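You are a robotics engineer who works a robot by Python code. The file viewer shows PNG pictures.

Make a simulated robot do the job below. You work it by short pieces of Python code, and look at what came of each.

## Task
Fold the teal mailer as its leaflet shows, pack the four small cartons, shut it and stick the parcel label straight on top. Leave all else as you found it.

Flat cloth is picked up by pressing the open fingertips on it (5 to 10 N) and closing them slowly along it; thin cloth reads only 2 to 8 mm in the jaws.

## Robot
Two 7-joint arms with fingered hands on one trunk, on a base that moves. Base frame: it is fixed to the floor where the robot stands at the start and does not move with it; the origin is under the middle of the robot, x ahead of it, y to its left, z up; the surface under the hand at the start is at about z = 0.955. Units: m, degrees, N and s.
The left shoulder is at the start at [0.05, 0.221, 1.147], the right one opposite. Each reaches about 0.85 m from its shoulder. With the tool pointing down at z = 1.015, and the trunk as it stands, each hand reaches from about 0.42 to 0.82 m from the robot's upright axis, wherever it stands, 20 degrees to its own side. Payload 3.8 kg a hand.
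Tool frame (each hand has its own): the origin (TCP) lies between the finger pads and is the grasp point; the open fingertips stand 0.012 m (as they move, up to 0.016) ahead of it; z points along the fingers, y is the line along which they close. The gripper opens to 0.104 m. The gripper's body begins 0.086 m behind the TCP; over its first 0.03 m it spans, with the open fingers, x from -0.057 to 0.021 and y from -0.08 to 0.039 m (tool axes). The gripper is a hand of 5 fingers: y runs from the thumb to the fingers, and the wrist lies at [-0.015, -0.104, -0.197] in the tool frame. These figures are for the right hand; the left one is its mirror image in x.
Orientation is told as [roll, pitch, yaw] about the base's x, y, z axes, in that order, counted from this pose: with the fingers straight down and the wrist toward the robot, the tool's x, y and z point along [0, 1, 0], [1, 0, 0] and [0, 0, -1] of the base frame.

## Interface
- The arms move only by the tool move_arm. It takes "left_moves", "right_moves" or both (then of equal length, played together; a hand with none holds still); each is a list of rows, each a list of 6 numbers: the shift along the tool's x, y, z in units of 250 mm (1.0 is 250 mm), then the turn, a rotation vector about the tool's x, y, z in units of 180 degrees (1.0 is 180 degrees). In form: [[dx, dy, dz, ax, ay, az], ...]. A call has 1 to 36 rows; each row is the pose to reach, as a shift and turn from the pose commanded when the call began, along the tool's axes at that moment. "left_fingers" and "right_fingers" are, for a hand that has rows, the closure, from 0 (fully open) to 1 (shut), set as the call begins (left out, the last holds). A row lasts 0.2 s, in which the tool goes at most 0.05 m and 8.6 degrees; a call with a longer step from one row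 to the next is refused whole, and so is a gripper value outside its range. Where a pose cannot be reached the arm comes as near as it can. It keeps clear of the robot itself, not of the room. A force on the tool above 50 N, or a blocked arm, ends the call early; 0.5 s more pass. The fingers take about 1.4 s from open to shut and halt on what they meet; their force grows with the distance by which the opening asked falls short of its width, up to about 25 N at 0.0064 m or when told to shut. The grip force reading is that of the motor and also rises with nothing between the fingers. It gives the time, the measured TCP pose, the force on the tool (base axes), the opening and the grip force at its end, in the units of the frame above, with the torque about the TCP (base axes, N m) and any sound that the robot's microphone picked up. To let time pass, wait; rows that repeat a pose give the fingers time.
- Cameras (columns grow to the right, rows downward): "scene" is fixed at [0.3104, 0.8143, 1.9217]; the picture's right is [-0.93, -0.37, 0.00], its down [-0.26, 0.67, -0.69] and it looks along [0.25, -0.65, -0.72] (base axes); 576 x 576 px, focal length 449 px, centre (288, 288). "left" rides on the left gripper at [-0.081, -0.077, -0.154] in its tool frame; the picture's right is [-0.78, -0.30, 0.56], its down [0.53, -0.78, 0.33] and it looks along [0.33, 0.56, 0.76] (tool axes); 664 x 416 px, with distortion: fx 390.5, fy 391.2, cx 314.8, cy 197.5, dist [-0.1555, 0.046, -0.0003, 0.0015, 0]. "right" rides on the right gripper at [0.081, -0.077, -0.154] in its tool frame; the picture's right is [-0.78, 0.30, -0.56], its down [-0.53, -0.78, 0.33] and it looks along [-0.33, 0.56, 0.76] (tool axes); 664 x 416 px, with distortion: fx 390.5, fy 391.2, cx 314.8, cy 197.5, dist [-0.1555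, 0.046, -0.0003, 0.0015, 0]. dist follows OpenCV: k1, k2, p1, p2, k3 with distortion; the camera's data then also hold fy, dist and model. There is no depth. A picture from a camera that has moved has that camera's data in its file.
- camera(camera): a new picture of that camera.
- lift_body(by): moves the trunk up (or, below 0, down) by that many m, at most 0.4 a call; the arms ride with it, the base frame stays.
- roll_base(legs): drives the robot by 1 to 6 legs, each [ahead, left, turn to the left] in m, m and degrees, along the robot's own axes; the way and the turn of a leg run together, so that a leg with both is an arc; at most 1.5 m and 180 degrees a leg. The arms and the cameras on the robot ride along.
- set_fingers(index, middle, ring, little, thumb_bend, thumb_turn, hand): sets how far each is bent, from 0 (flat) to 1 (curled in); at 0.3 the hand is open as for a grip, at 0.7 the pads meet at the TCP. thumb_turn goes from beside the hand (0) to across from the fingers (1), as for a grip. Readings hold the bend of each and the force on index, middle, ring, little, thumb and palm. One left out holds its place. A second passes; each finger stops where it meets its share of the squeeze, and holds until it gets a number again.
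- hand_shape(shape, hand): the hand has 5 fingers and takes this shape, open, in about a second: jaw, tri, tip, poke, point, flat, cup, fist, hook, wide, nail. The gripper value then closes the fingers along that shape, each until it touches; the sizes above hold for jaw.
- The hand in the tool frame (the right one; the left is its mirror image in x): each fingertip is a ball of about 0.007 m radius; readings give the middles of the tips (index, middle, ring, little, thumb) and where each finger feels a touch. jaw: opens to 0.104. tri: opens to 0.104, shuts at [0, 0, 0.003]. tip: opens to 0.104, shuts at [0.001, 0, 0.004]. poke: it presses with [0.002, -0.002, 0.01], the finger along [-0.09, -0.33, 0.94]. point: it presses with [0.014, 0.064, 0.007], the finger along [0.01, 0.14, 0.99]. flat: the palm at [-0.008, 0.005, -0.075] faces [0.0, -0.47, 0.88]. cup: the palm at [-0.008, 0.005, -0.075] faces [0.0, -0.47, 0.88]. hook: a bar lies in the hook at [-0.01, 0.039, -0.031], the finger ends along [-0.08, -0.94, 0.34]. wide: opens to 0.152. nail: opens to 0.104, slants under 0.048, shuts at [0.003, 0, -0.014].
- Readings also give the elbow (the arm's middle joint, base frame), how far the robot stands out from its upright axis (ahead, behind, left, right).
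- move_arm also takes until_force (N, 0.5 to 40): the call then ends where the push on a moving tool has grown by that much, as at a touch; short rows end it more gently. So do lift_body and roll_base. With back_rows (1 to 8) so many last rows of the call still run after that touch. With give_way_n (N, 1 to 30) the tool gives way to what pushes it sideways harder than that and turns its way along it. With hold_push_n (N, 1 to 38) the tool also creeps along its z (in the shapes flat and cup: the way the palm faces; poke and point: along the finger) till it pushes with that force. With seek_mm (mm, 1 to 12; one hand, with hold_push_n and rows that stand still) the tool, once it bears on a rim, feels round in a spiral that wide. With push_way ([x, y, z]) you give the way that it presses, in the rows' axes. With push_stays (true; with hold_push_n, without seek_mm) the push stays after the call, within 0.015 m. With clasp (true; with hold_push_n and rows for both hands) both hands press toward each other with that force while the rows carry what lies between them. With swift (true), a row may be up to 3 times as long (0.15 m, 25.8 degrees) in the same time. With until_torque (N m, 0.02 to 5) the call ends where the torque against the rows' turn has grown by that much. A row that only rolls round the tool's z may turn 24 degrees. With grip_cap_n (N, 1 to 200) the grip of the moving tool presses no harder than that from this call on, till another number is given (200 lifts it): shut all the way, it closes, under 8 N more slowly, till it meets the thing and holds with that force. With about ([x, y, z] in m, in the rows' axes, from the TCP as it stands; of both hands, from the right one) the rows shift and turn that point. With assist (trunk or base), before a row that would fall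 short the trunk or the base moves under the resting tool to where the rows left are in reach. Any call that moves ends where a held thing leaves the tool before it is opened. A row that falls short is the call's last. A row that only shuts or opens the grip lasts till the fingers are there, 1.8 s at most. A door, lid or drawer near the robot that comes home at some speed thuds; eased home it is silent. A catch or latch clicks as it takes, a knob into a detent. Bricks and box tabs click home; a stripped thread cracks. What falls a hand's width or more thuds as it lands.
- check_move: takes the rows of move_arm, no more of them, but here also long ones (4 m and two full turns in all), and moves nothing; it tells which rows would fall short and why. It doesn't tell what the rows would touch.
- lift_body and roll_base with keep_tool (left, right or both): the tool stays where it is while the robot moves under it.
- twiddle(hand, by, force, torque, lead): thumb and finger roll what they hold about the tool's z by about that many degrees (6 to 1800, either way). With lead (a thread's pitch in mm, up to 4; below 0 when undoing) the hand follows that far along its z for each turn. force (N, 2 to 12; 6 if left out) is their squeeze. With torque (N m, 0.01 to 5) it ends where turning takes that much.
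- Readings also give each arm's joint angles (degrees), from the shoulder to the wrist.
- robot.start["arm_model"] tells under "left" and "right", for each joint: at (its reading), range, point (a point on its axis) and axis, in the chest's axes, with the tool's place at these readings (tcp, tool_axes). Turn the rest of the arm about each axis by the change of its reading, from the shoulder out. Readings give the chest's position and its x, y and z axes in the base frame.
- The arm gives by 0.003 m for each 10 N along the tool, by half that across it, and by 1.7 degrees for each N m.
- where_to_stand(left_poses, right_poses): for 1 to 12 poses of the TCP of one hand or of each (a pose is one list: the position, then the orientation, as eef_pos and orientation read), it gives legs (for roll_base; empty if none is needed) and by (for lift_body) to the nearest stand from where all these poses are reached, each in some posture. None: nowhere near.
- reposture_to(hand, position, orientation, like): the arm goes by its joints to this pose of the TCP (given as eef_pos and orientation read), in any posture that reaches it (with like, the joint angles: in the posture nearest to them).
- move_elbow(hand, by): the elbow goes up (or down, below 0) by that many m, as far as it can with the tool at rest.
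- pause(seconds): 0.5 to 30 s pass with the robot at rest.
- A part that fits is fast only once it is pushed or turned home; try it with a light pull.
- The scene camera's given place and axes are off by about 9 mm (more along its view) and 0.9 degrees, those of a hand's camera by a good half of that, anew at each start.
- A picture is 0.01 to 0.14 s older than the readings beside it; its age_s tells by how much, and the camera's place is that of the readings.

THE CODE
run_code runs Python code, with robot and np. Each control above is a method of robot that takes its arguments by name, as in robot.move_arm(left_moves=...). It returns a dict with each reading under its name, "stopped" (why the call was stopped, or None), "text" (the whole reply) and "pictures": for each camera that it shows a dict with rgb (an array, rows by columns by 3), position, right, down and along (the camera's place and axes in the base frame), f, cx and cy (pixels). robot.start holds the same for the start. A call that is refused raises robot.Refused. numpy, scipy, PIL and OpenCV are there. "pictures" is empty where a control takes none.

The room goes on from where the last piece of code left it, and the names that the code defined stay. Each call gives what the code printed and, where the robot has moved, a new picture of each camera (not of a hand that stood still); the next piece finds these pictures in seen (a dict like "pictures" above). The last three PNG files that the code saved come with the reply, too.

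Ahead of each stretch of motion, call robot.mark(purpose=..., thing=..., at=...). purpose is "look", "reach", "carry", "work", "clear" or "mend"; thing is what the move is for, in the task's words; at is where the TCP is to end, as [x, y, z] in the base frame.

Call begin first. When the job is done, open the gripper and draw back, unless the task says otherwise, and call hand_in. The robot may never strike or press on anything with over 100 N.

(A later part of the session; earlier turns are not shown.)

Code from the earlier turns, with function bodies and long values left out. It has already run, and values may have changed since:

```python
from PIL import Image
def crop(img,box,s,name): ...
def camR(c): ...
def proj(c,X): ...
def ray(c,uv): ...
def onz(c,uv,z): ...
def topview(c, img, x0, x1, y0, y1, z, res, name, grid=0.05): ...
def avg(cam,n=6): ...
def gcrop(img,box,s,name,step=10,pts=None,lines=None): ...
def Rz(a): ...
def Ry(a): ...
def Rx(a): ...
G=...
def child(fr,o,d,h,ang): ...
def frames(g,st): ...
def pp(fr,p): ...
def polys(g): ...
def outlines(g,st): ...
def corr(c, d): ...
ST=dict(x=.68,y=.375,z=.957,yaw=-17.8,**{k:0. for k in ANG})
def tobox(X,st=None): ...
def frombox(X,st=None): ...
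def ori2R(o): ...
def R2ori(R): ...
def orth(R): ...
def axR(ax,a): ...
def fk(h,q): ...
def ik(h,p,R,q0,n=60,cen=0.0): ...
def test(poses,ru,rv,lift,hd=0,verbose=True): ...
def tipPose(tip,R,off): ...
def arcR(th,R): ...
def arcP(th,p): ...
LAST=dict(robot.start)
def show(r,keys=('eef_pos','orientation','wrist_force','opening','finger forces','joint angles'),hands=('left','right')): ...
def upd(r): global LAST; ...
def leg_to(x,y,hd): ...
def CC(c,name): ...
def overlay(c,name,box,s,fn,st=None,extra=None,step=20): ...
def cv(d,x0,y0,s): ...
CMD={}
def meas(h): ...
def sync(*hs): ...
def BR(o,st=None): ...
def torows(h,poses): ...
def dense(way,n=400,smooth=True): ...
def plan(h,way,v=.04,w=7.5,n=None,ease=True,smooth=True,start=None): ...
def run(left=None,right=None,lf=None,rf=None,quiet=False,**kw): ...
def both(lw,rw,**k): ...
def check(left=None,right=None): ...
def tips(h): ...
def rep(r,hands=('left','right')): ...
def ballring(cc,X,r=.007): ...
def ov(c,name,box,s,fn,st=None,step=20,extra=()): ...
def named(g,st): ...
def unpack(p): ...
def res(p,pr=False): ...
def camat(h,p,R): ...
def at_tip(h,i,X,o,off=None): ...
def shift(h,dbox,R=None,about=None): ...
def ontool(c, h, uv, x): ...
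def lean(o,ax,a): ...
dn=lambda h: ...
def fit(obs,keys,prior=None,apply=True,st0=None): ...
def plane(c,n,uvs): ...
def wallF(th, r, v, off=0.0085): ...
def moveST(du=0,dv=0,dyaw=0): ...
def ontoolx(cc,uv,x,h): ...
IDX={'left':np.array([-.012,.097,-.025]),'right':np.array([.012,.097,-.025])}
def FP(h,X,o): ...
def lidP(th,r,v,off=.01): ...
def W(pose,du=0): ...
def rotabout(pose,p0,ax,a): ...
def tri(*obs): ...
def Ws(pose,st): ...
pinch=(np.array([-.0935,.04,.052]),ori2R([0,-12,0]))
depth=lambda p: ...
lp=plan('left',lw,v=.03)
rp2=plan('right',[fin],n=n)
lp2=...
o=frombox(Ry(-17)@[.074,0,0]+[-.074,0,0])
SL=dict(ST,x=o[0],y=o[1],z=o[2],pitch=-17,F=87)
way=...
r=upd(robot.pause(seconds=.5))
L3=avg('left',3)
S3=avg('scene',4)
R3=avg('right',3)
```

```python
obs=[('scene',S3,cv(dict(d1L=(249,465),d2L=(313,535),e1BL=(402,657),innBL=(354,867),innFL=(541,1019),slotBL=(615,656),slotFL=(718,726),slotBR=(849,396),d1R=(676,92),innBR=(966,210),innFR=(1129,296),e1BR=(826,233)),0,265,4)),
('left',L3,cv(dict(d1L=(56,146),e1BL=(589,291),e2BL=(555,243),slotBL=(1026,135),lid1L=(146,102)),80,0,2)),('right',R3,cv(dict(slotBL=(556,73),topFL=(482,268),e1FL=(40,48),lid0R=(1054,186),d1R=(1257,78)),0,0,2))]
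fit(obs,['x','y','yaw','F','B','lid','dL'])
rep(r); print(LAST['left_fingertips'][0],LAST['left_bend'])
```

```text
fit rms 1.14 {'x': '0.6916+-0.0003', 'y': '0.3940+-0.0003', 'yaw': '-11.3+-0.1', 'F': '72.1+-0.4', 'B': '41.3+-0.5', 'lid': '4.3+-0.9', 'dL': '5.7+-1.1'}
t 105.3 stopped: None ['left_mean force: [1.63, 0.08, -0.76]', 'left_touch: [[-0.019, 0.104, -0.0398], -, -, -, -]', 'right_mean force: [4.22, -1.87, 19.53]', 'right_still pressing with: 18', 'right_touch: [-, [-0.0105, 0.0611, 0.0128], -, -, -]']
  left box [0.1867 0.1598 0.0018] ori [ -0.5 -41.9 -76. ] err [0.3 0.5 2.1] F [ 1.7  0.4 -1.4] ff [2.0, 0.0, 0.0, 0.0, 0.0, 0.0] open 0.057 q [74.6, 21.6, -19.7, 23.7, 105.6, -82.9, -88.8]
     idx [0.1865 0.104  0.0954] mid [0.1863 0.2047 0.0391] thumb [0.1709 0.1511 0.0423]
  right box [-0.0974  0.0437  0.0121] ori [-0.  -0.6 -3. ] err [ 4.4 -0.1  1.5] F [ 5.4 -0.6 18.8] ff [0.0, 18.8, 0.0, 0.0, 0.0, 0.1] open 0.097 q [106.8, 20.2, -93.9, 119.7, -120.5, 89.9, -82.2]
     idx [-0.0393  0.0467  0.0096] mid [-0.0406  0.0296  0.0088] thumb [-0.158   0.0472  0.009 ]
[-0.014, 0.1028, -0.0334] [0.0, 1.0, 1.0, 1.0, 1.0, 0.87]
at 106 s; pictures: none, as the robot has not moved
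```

```python
import inspect
print(G);print(ST); print(pinch)
cs=avg('scene'); cl=avg('left'); cr=avg('right')
ov(cs,'scene',(150,150,450,400),3.5,'a.png'); ov(cl,'left',(0,0,664,416),1.6,'b.png'); ov(cr,'right',(0,0,664,416),1.6,'c.png')
```

```text
{'a': np.float64(0.07418179291359966), 'b': np.float64(0.11001812411492197), 'hf': np.float64(0.07432675762241325), 'hb': np.float64(0.0750070634879441), 'be': np.float64(0.10829435523777728), 'el': np.float64(0.06903044113815611), 'ec1': np.float64(0.05659933429332286), 'ec2': np.float64(0.04365966448915172), 'eh': np.float64(0.06964509533547582), 'ho': np.float64(0.07640167768659323), 'ws': 0.0075, 'hi': np.float64(0.07125827089833221), 'ai': np.float64(0.06817560475610251), 'ao': np.float64(0.0752430880598955), 'll': np.float64(0.14347190250411243), 'bl': np.float64(0.0996933274281055), 'dh': np.float64(0.06549095160774272), 'd1': np.float64(0.11423324468720451), 'd2': np.float64(0.06267386062104906), 'su': np.float64(0.03916758297359854), 'sv': np.float64(0.10430386800399799), 'ht': 0.066, 'bt': 0.098, 'rn': np.float64(0.010934836098702895)}
{'x': 0.6915621820156606, 'y': 0.3940475775814595, 'z': np.float64(0.9572819007827323), 'yaw': -11.265573641943874, 'F': 72.05230741512497, 'B': 41.30434318777068, 'eFL': 0, 'eFR': 0.0, 'eBL': 0.0, 'eBR': 0.0, 'oL': 0.0, 'oR': 0.0, 'sL': 0.0, 'sR': 0.0, 'iL': 0.0, 'iR': 0.0, 'lid': 4.258855623784626, 'dL': 5.747313169123814, 'dR': 0.0, 'T': 0.0}
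(array([-0.0935,  0.04  ,  0.052 ]), array([[ 0.        ,  0.9781476 ,  0.20791169],
       [ 1.        ,  0.        ,  0.        ],
       [ 0.        ,  0.20791169, -0.9781476 ]]))
at 107 s; pictures: a.png, b.png, c.png
```

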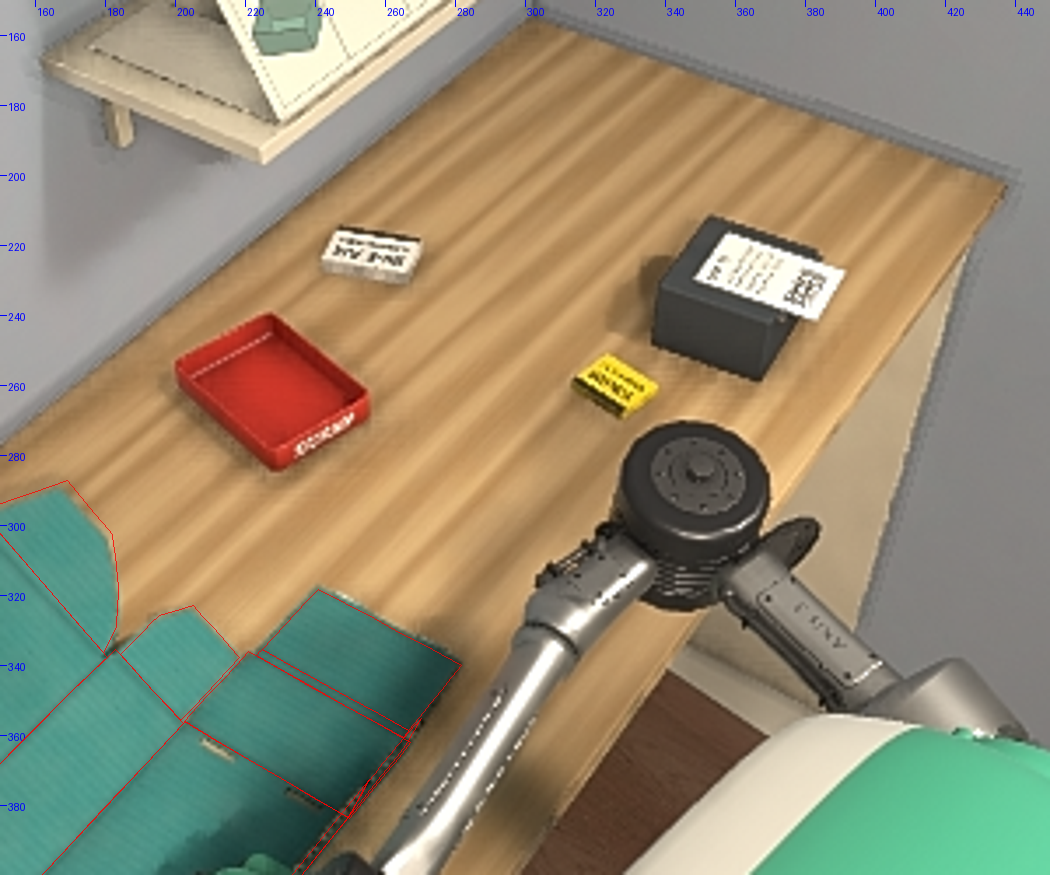

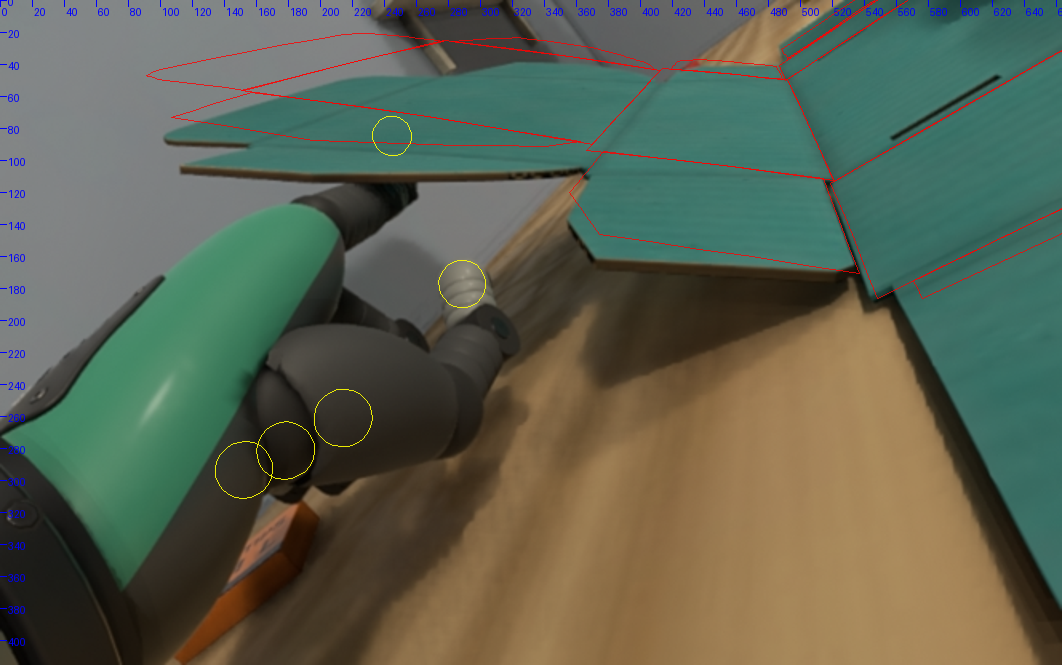

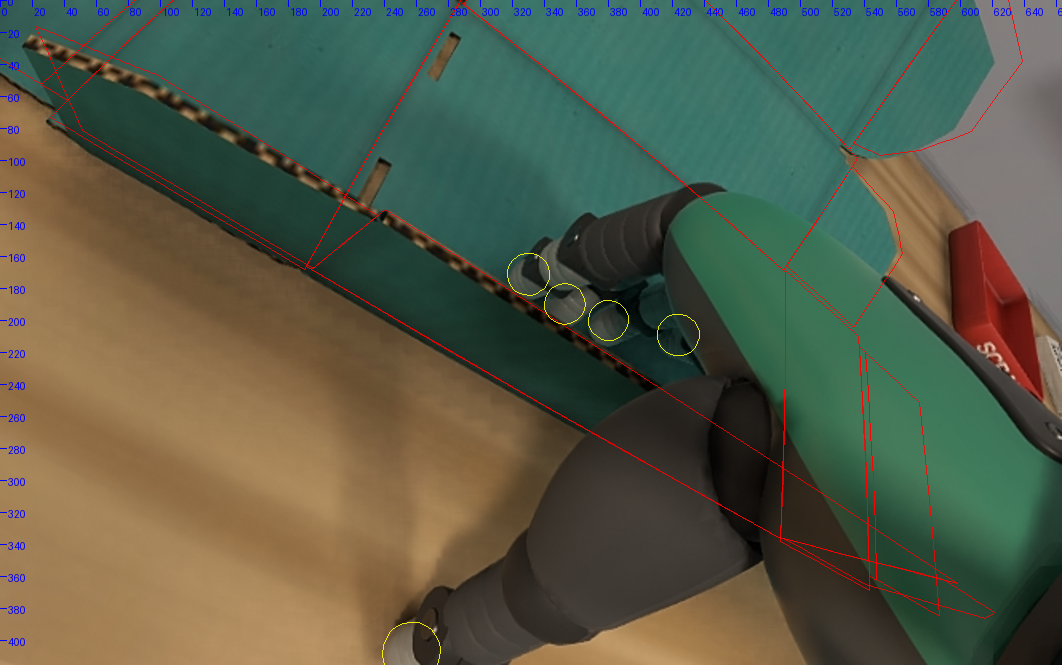

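```python
ov(cs,'scene',(0,260,320,576),3.3,'a.png'); Image.fromarray(cs['rgb']).resize((1152,1152),Image.BICUBIC).save('b.png')
print({k:v for k,v in LAST.items() if k not in('text',)})
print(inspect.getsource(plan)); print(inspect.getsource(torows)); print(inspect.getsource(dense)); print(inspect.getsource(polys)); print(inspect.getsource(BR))
```

```text
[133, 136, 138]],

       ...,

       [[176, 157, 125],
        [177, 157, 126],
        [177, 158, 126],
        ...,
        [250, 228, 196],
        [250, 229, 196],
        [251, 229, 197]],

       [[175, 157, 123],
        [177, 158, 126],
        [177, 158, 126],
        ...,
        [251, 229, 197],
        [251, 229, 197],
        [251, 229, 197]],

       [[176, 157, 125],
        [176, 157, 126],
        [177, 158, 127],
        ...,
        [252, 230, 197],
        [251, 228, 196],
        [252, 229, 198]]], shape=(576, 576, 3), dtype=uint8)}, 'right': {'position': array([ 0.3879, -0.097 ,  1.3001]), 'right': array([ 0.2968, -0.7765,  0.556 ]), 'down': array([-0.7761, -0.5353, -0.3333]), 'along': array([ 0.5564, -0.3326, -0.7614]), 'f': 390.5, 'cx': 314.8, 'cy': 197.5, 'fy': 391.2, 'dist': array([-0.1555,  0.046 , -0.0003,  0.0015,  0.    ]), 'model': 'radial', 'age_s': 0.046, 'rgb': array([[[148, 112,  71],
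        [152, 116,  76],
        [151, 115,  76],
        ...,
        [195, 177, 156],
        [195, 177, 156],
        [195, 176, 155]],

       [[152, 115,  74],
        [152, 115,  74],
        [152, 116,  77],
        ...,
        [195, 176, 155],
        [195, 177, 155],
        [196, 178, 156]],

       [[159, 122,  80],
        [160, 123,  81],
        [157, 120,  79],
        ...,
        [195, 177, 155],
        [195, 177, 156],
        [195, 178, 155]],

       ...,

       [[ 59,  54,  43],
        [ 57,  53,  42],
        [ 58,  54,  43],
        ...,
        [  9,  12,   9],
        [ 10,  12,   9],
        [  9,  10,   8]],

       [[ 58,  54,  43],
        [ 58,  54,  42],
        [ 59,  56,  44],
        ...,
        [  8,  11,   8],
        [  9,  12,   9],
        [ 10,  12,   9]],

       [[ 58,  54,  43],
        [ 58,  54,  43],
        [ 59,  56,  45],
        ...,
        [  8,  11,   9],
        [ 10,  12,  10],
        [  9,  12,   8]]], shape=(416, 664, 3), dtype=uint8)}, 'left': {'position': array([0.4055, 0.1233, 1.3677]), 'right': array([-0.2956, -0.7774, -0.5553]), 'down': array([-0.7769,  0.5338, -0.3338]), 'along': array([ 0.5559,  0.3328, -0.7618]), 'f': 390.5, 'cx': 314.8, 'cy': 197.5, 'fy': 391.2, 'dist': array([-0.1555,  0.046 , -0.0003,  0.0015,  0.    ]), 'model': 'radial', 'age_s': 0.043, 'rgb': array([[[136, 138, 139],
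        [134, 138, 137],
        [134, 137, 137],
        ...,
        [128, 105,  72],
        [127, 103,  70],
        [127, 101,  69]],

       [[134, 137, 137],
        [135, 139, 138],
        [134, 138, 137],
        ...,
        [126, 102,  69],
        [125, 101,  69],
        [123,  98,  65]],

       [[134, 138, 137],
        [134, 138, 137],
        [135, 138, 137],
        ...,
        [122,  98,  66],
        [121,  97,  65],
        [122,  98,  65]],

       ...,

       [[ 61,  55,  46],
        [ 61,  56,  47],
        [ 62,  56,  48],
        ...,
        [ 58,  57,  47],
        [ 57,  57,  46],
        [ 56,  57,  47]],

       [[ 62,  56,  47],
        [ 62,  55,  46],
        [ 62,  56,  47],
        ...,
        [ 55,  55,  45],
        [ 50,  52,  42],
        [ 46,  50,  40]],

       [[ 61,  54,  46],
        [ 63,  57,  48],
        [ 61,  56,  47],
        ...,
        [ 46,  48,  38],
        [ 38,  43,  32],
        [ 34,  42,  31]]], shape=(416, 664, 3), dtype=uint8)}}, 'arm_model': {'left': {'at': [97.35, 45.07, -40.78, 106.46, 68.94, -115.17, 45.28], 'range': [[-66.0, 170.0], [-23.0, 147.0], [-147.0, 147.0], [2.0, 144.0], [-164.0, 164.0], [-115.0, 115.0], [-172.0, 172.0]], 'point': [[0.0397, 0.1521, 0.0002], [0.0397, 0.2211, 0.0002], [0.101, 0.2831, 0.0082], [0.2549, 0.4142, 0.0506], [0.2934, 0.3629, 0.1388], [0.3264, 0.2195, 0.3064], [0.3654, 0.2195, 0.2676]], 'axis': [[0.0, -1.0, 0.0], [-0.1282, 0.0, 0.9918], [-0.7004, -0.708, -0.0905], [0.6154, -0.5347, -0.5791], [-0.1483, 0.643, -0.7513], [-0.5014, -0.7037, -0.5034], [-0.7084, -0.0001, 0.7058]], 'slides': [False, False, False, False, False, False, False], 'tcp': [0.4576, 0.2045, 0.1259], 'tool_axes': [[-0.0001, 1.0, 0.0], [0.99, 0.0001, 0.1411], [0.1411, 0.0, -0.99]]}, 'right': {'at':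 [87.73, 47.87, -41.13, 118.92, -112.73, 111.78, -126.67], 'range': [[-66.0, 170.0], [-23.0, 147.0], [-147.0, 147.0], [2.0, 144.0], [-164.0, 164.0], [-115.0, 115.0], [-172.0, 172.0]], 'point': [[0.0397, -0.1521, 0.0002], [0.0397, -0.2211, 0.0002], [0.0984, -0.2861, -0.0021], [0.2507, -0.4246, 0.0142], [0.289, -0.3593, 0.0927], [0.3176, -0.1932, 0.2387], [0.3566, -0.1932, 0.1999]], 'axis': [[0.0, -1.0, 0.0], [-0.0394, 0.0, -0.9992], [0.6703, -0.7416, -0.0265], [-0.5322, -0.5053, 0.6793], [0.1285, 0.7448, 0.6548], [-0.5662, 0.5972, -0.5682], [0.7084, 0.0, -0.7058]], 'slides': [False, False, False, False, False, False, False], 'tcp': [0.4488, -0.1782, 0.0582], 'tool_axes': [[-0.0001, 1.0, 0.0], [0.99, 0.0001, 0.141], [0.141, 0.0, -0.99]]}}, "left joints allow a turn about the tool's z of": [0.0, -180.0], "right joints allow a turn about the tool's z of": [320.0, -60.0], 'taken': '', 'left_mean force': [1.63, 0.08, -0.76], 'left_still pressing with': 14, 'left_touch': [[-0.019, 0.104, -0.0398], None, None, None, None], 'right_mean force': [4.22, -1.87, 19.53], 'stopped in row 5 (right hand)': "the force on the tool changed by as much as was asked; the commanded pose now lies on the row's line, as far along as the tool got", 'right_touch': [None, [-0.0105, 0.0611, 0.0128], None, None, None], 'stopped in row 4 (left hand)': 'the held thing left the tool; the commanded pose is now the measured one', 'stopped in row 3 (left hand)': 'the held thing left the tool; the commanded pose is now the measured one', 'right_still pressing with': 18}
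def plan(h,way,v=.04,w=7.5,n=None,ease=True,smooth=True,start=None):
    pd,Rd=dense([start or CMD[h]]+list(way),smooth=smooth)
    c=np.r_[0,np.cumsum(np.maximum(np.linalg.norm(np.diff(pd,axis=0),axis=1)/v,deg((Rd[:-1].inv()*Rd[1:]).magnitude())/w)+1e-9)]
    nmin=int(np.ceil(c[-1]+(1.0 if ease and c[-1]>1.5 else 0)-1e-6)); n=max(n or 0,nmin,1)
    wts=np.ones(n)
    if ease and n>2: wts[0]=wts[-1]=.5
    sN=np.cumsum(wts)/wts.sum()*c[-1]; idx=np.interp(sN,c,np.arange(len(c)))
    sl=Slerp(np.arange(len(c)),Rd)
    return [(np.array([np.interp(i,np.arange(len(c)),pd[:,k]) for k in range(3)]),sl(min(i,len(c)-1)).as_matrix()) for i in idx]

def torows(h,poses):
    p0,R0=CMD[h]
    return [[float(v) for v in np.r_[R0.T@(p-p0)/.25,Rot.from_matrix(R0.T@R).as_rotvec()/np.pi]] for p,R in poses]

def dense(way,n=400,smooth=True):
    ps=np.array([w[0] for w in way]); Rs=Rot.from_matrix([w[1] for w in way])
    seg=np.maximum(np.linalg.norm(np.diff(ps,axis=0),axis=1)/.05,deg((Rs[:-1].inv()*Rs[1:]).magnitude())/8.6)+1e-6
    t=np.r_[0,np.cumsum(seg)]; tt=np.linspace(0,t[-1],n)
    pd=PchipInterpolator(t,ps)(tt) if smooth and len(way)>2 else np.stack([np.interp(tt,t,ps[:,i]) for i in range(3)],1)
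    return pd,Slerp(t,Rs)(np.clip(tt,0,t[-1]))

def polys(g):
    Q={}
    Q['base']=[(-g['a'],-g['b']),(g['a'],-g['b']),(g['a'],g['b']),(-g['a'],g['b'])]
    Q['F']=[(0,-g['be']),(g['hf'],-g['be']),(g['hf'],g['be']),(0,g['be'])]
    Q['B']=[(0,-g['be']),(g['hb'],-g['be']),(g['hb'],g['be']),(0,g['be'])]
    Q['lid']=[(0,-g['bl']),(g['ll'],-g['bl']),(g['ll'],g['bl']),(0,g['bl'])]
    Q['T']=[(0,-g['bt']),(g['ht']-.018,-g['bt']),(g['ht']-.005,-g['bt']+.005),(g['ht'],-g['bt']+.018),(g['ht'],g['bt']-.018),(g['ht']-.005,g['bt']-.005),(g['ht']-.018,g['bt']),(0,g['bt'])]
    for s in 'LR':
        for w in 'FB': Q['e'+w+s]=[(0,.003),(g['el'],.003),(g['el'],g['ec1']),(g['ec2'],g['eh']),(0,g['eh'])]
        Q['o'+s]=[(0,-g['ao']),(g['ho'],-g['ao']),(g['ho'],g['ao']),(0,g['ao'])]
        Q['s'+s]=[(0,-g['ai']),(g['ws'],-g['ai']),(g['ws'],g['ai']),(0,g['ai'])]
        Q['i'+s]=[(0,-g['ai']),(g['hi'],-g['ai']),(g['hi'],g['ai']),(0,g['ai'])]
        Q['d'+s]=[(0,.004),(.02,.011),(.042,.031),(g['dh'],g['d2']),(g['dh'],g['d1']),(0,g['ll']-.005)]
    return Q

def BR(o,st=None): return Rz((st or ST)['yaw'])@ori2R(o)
at 107 s; pictures: a.png, b.png
```

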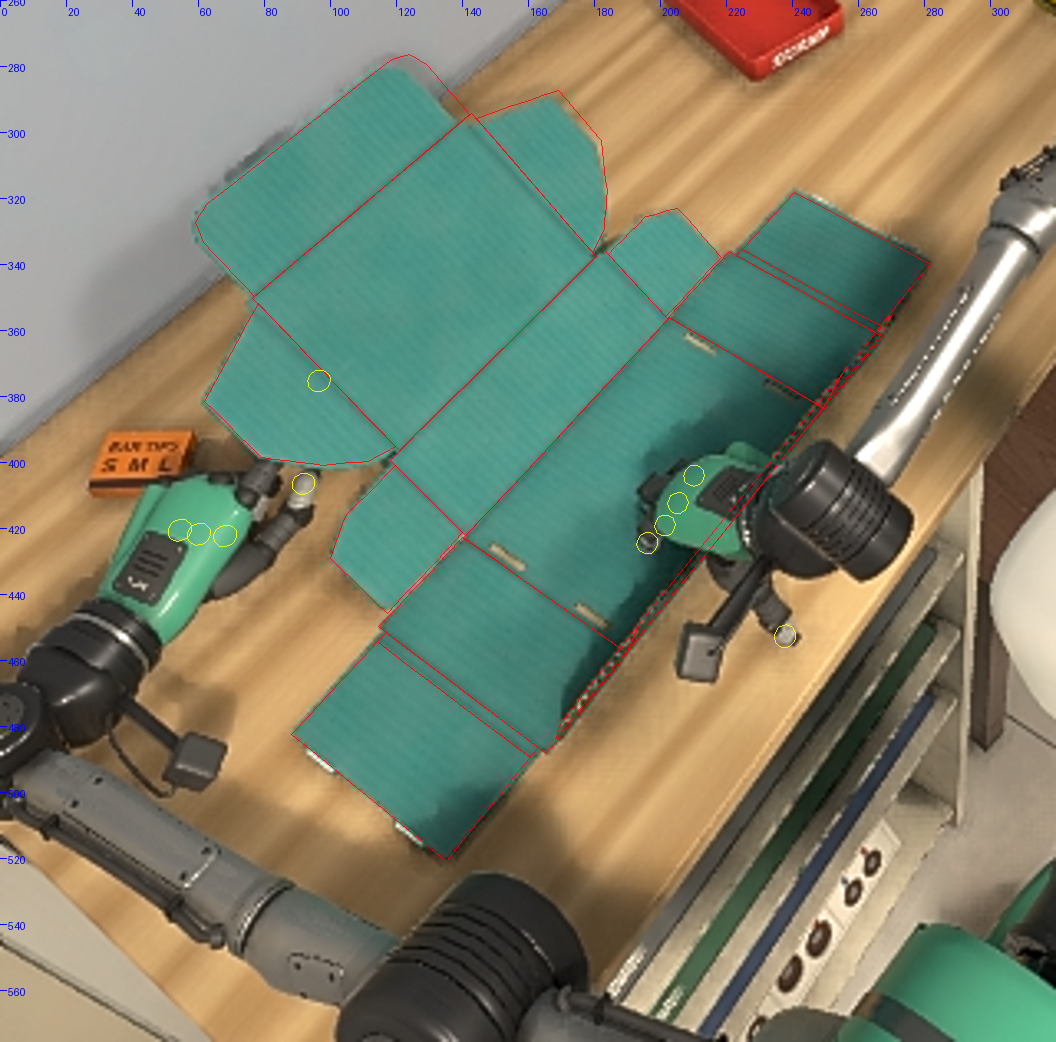

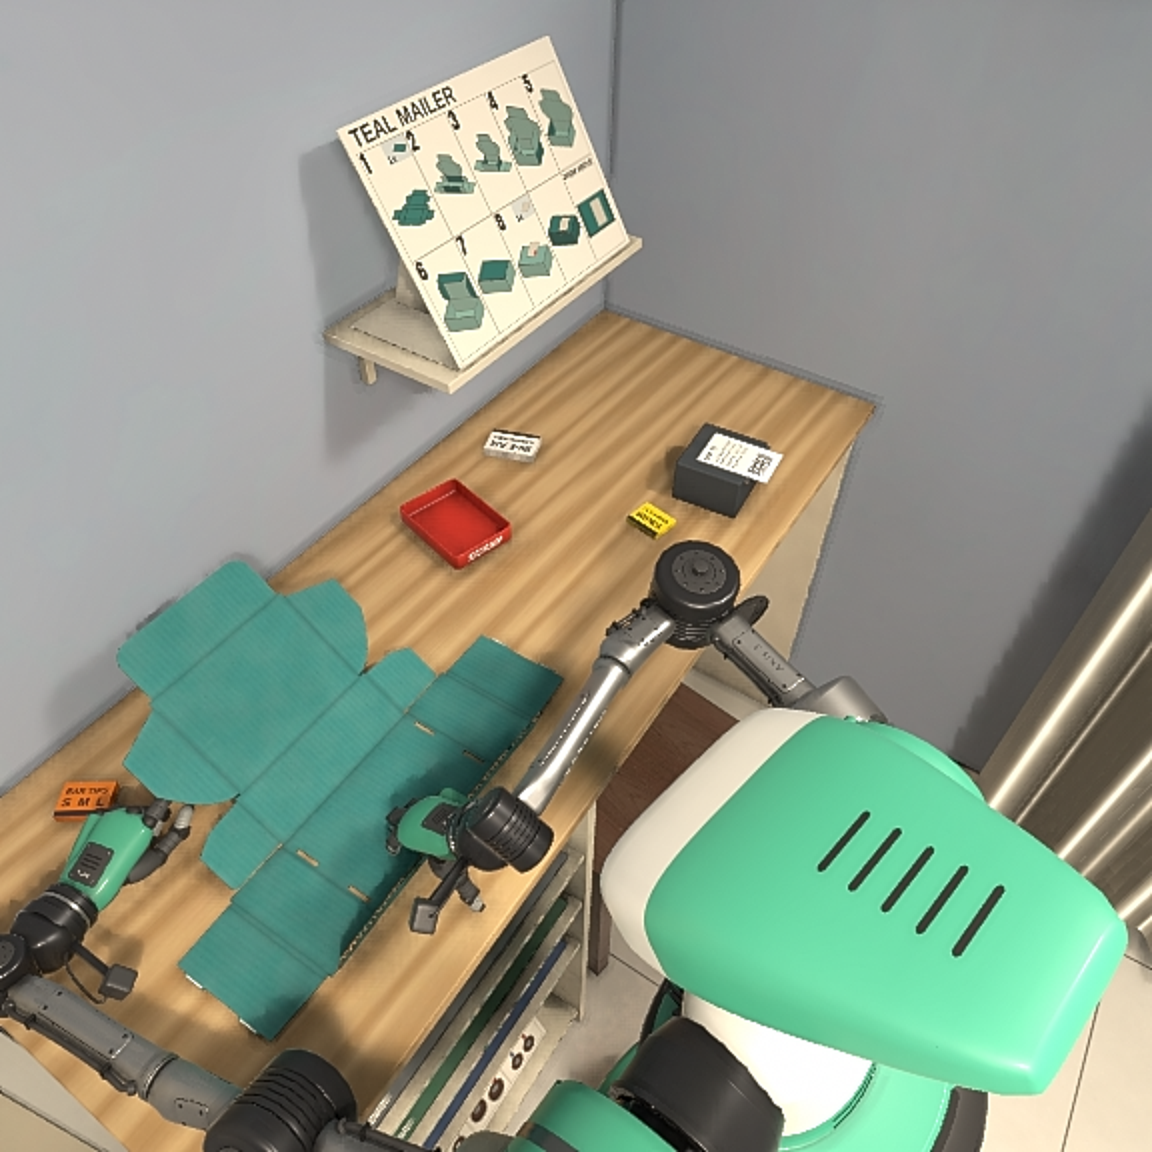

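```python
sync('left')
off=np.array(LAST['left_fingertips'][0]); print(off, IDX)
def FPo(h,X,o,off=None):
    R=ori2R(o); off=IDX[h] if off is None else off
    return (np.array(X)-R@off,R)
offL=np.array([-0.013,0.101,-0.030])
way=[W(FPo('left',lidP(th,r,v),(0,p,y),offL)) for th,r,v,p,y in [(58,.145,.104,-38,-78),(75,.142,.104,-32,-81),(92,.139,.104,-27,-83),(108,.137,.104,-23,-83),(122,.135,.104,-20,-82)]]
PA=plan('left',way,v=.03); print(len(PA)); check(left=PA)
way2=[W(FPo('left',lidP(th,.133,.104),(0,-19,-82),offL)) for th in (129,136)]
check(left=PA+plan('left',way2,v=.008,start=PA[-1],ease=False))
```

```text
[-0.014   0.1028 -0.0334] {'left': array([-0.0116,  0.0991, -0.027 ]), 'right': array([ 0.0116,  0.0991, -0.027 ])}
8
check: every row is in reach
left fingertips at the last pose, as now bent (base frame): [[0.733, 0.498, 1.065], [0.752, 0.604, 1.063], [0.767, 0.608, 1.067], [0.78, 0.608, 1.071], [0.722, 0.56, 1.047]]
check: every row is in reach
left fingertips at the last pose, as now bent (base frame): [[0.708, 0.504, 1.045], [0.727, 0.609, 1.044], [0.742, 0.613, 1.049], [0.754, 0.614, 1.053], [0.696, 0.565, 1.028]]
at 107 s; pictures: scene, right, left
```

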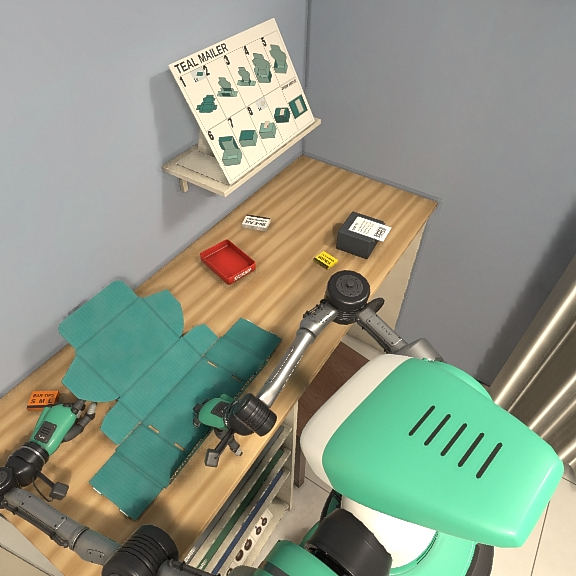

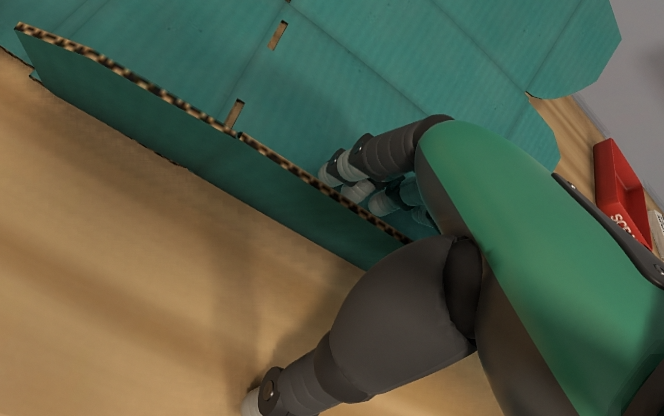

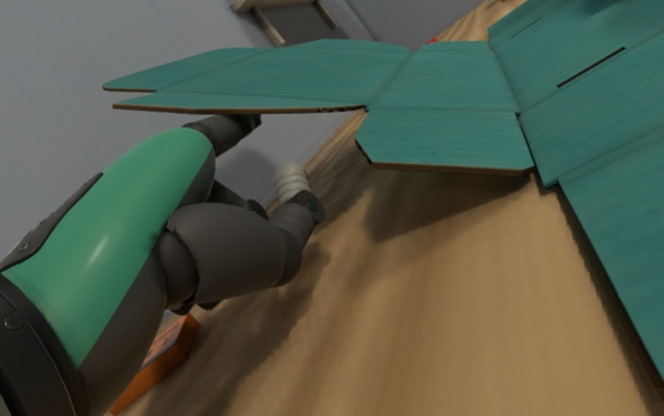

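```python
P2=plan('left',way2,v=.005,start=PA[-1],ease=False)
robot.mark(purpose='work',thing='teal mailer: back wall',at=[float(v) for v in P2[-1][0]])
r=run(left=PA)
if not r['stopped'] and np.linalg.norm(LAST['left_wrist_force'])<5:
    r=run(left=P2,until_force=3.5)
rep(r,['right'])
```

```text
t 110.1 stopped: None ['left_touch: [[-0.0203, 0.0924, -0.0188], -, -, -, -]', 'right_still pressing with: 18', 'right_touch: [-, [-0.0103, 0.0616, 0.011], -, -, -]', "left joints allow a turn about the tool's z of: [130.0, -210.0]"]
  left box [0.0115 0.1894 0.055 ] ori [  0.3 -20.4 -82.4] err [-0.8 -0.2 -2. ] F [ 1.2 -0.1  0.7] ff [1.3, 0.0, 0.0, 0.0, 0.0, 0.1] open 0.0478 q [47.6, 49.6, -16.7, 95.4, 105.3, -83.5, -49.3]
     idx [0.0061 0.107  0.1078] mid [0.0174 0.2175 0.1058] thumb [-0.0037  0.168   0.0908]
t 112.0 stopped: None ['left_touch: [[-0.0103, 0.0864, -0.0372], -, -, -, -]', 'right_still pressing with: 18', 'right_touch: [-, [-0.0094, 0.0613, 0.0119], -, -, -]', "left joints allow a turn about the tool's z of: [130.0, -200.0]"]
  left box [-0.0122  0.1898  0.0355] ori [  0.2 -19.4 -82.2] err [ 1.4 -0.9 -2.8] F [ 0.1 -0.1  1. ] ff [1.2, 0.0, 0.1, 0.0, 0.1, 0.0] open 0.0583 q [40.1, 52.8, -13.9, 102.0, 105.8, -80.6, -48.8]
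     idx [-0.0043  0.1042  0.1021] mid [-0.0061  0.217   0.0868] thumb [-0.0271  0.1678  0.071 ]
t 112.0 stopped: None ['left_touch: [[-0.0103, 0.0864, -0.0372], -, -, -, -]', 'right_still pressing with: 18', 'right_touch: [-, [-0.0094, 0.0613, 0.0119], -, -, -]', "left joints allow a turn about the tool's z of: [130.0, -200.0]"]
  right box [-0.0996  0.0424  0.0109] ori [ 0.  -0.3 -2.8] err [ 2.2 -1.4  0.3] F [ 3.5 -0.1 17.5] ff [0.0, 17.4, 0.0, 0.1, 0.0, 0.0] open 0.1014 q [106.8, 20.2, -93.8, 119.8, -120.2, 89.9, -82.2]
     idx [-0.0415  0.0457  0.0081] mid [-0.0408  0.0285  0.0076] thumb [-0.1603  0.0457  0.0081]
at 112 s; pictures: scene, left
```

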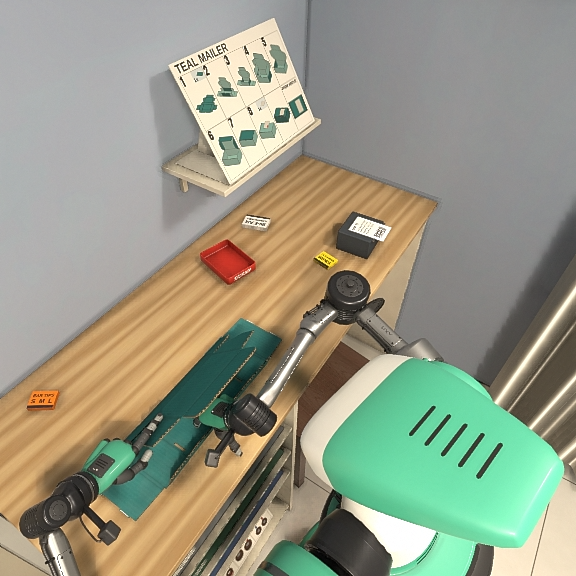

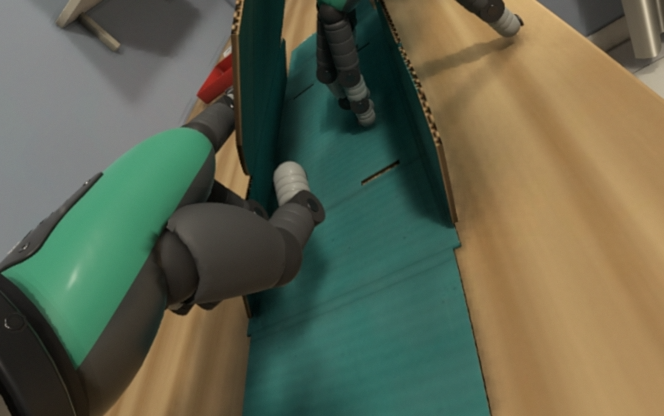

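```python
cs=avg('scene'); cl=avg('left'); cr=avg('right')
st=dict(ST); st.update(B=128,lid=3,dL=3)
ov(cs,'scene',(90,300,300,530),4.4,'a.png',st); ov(cl,'left',(0,0,664,416),1.6,'b.png',st); ov(cr,'right',(0,0,664,416),1.6,'c.png',st)
print(LAST['left_fingertips'],LAST['left_bend'])
```

```text
[[-0.0036, 0.1032, -0.0343], [0.0099, -0.0076, -0.057], [0.0254, -0.0098, -0.0627], [0.0374, -0.0099, -0.0665], [-0.0177, 0.0305, -0.0269]] [0.0, 1.0, 1.0, 1.0, 1.0, 0.87]
at 113 s; pictures: a.png, b.png, c.png
```

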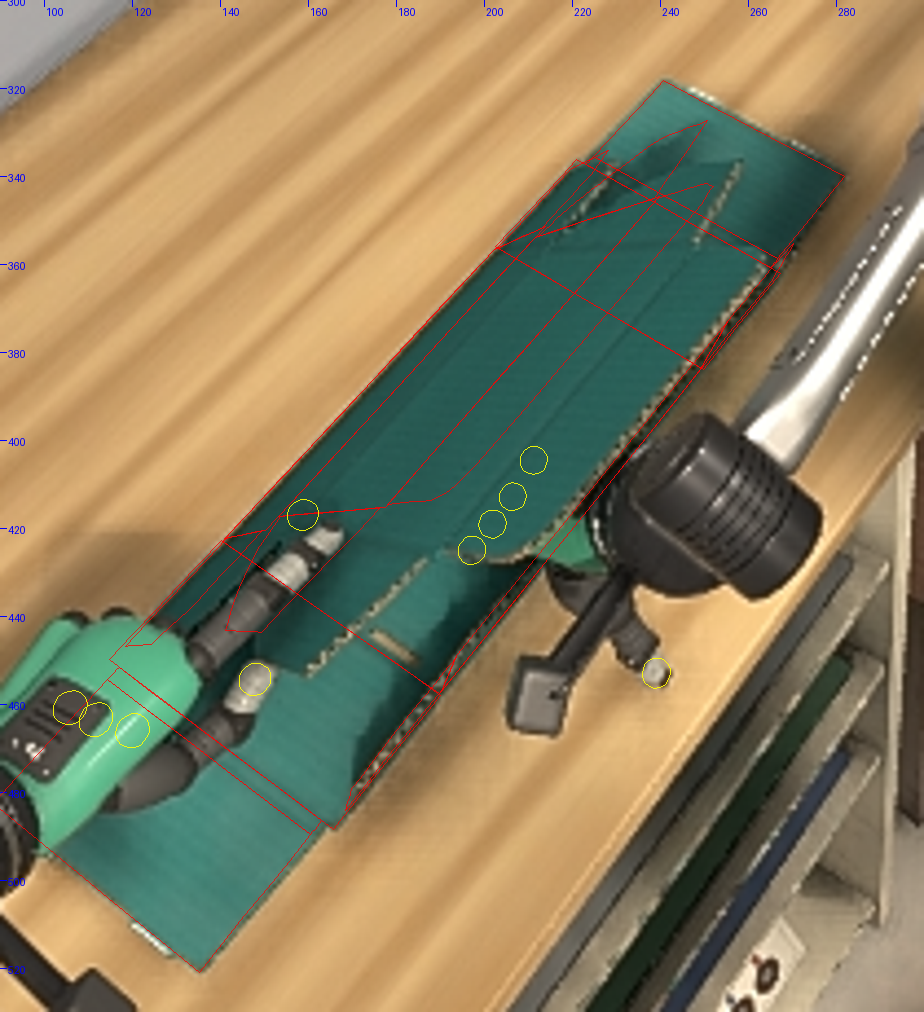

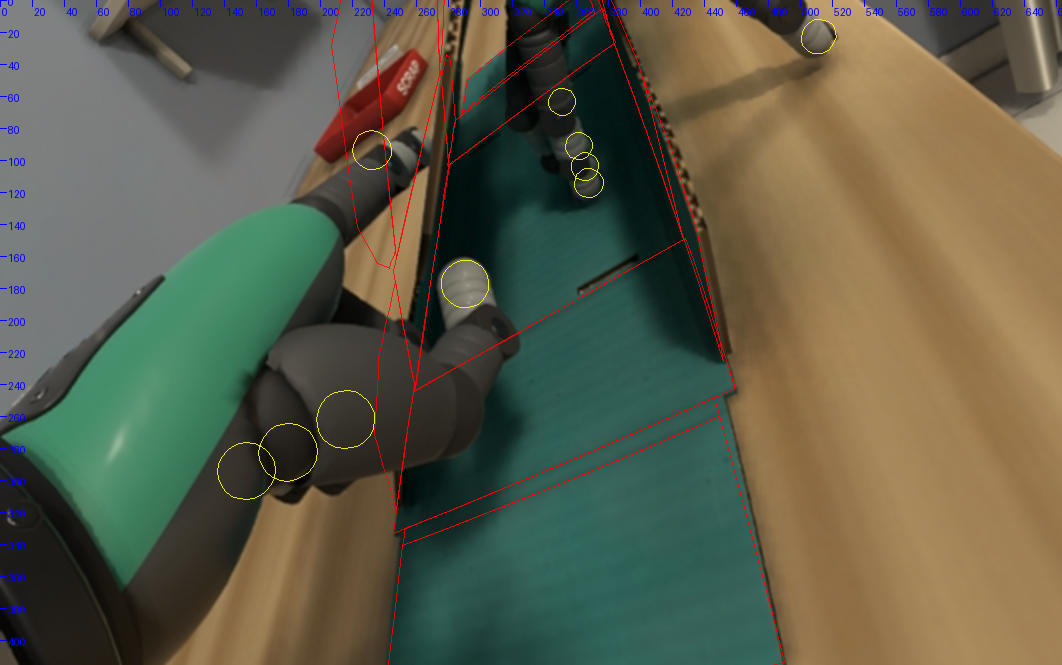

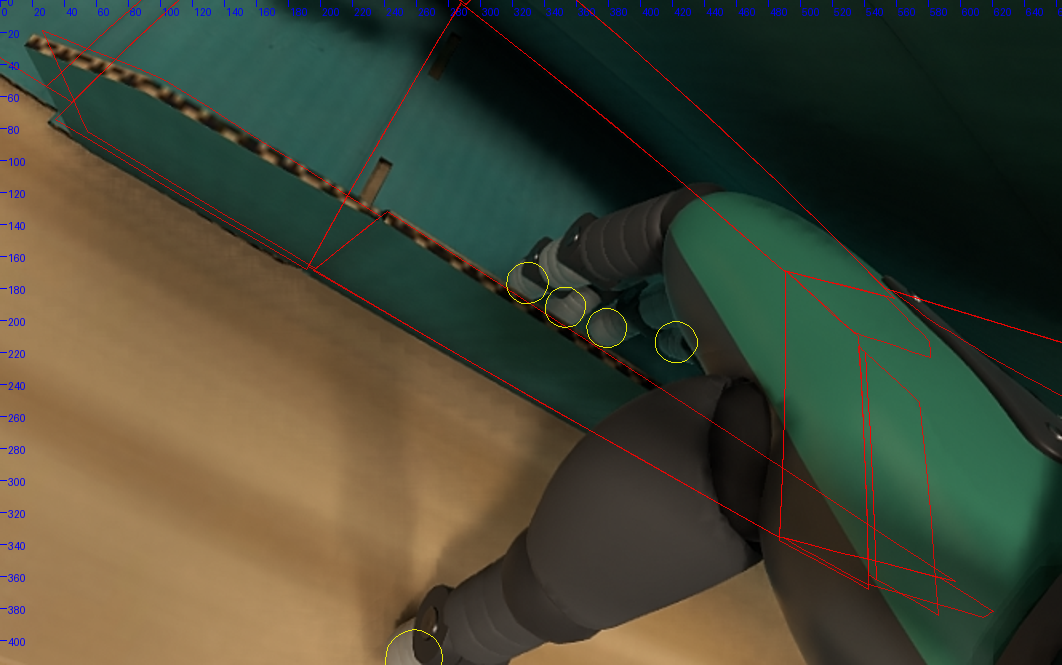

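```python
r=robot.camera(camera='scene'); print([k for k in r.keys()])
upd(r); print(LAST['left_fingertips'],LAST['left_wrist_force'],LAST.get('left_touch'))
o=cv({'d1L':(428,557),'d2L':(306,675),'d1R':(695,245),'d2R':(741,160)},90,300,4.4)
st=fit([('scene',cs,o)],['B','lid'],apply=False,st0=st)
ov(cs,'scene',(90,300,300,530),4.4,'a.png',st); ov(cl,'left',(0,0,664,416),1.6,'b.png',st)
```

```text
['stopped', 'text', 'taken', 'pictures']
[[-0.0036, 0.1032, -0.0343], [0.0099, -0.0076, -0.057], [0.0254, -0.0098, -0.0627], [0.0374, -0.0099, -0.0665], [-0.0177, 0.0305, -0.0269]] [0.1, -0.1, 1.0] [[-0.0103, 0.0864, -0.0372], None, None, None, None]
fit rms 24.44 {'B': '152.7+-2.0', 'lid': '-17.5+-3.3'}
at 113 s; pictures: a.png, b.png
```

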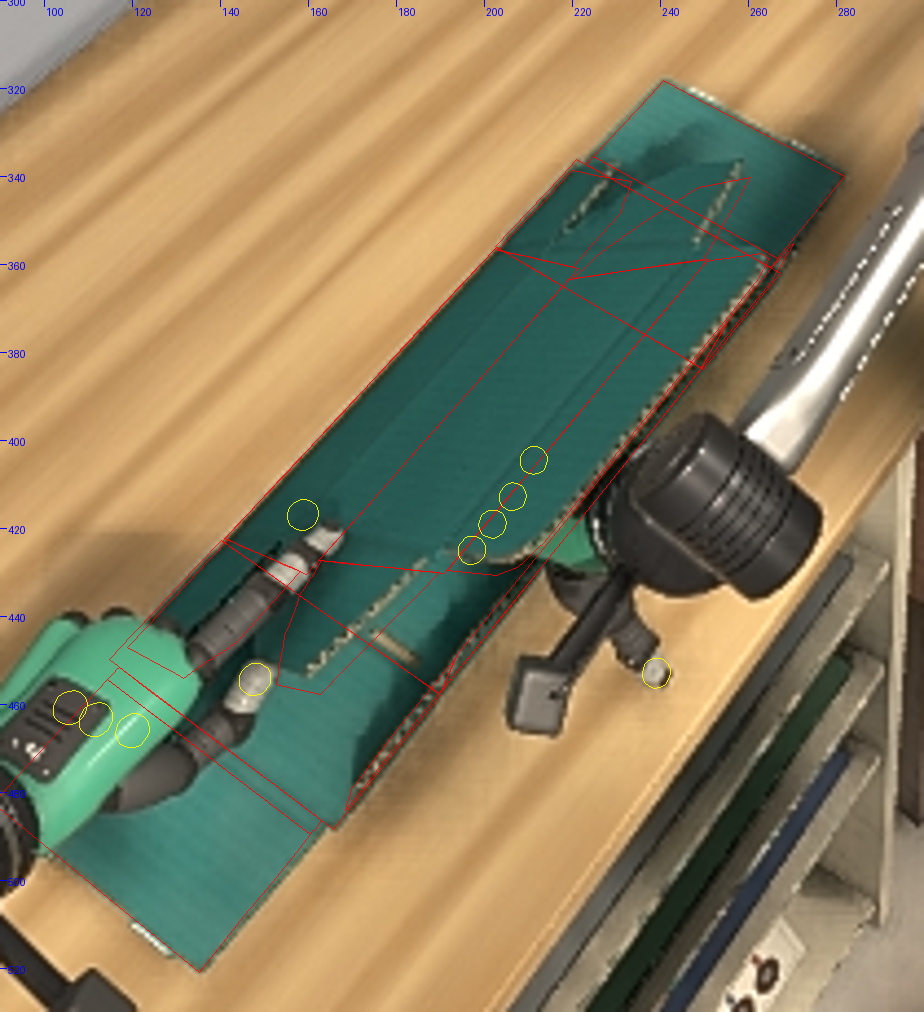

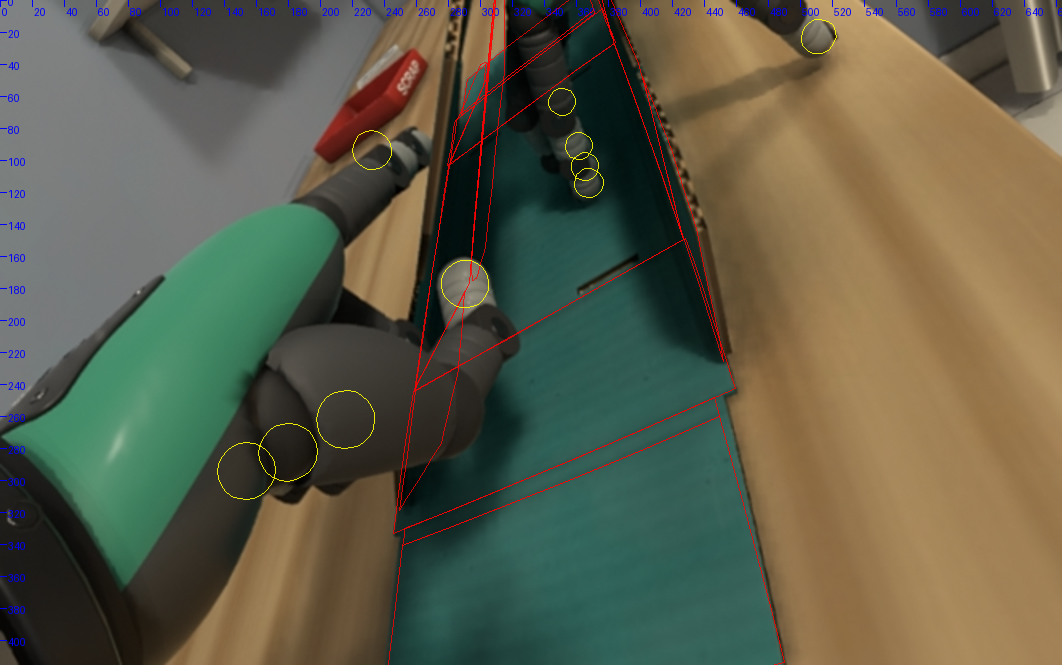

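```python
o=cv({'d1L':(306,675),'d1R':(741,160),'lid1R':(695,245),'e1BR':(617,160)},90,300,4.4); o.pop('e1BR')
st=dict(ST); st.update(B=135,lid=3,dL=3)
st=fit([('scene',cs,o)],['B','lid','dL'],apply=False,st0=st)
ov(cs,'scene',(90,300,300,530),4.4,'a.png',st); ov(cl,'left',(0,0,664,416),1.6,'b.png',st)
```

```text
fit rms 0.57 {'B': '143.7+-5.7', 'lid': '-8.5+-8.8', 'dL': '2.5+-1.5'}
at 113 s; pictures: a.png, b.png
```

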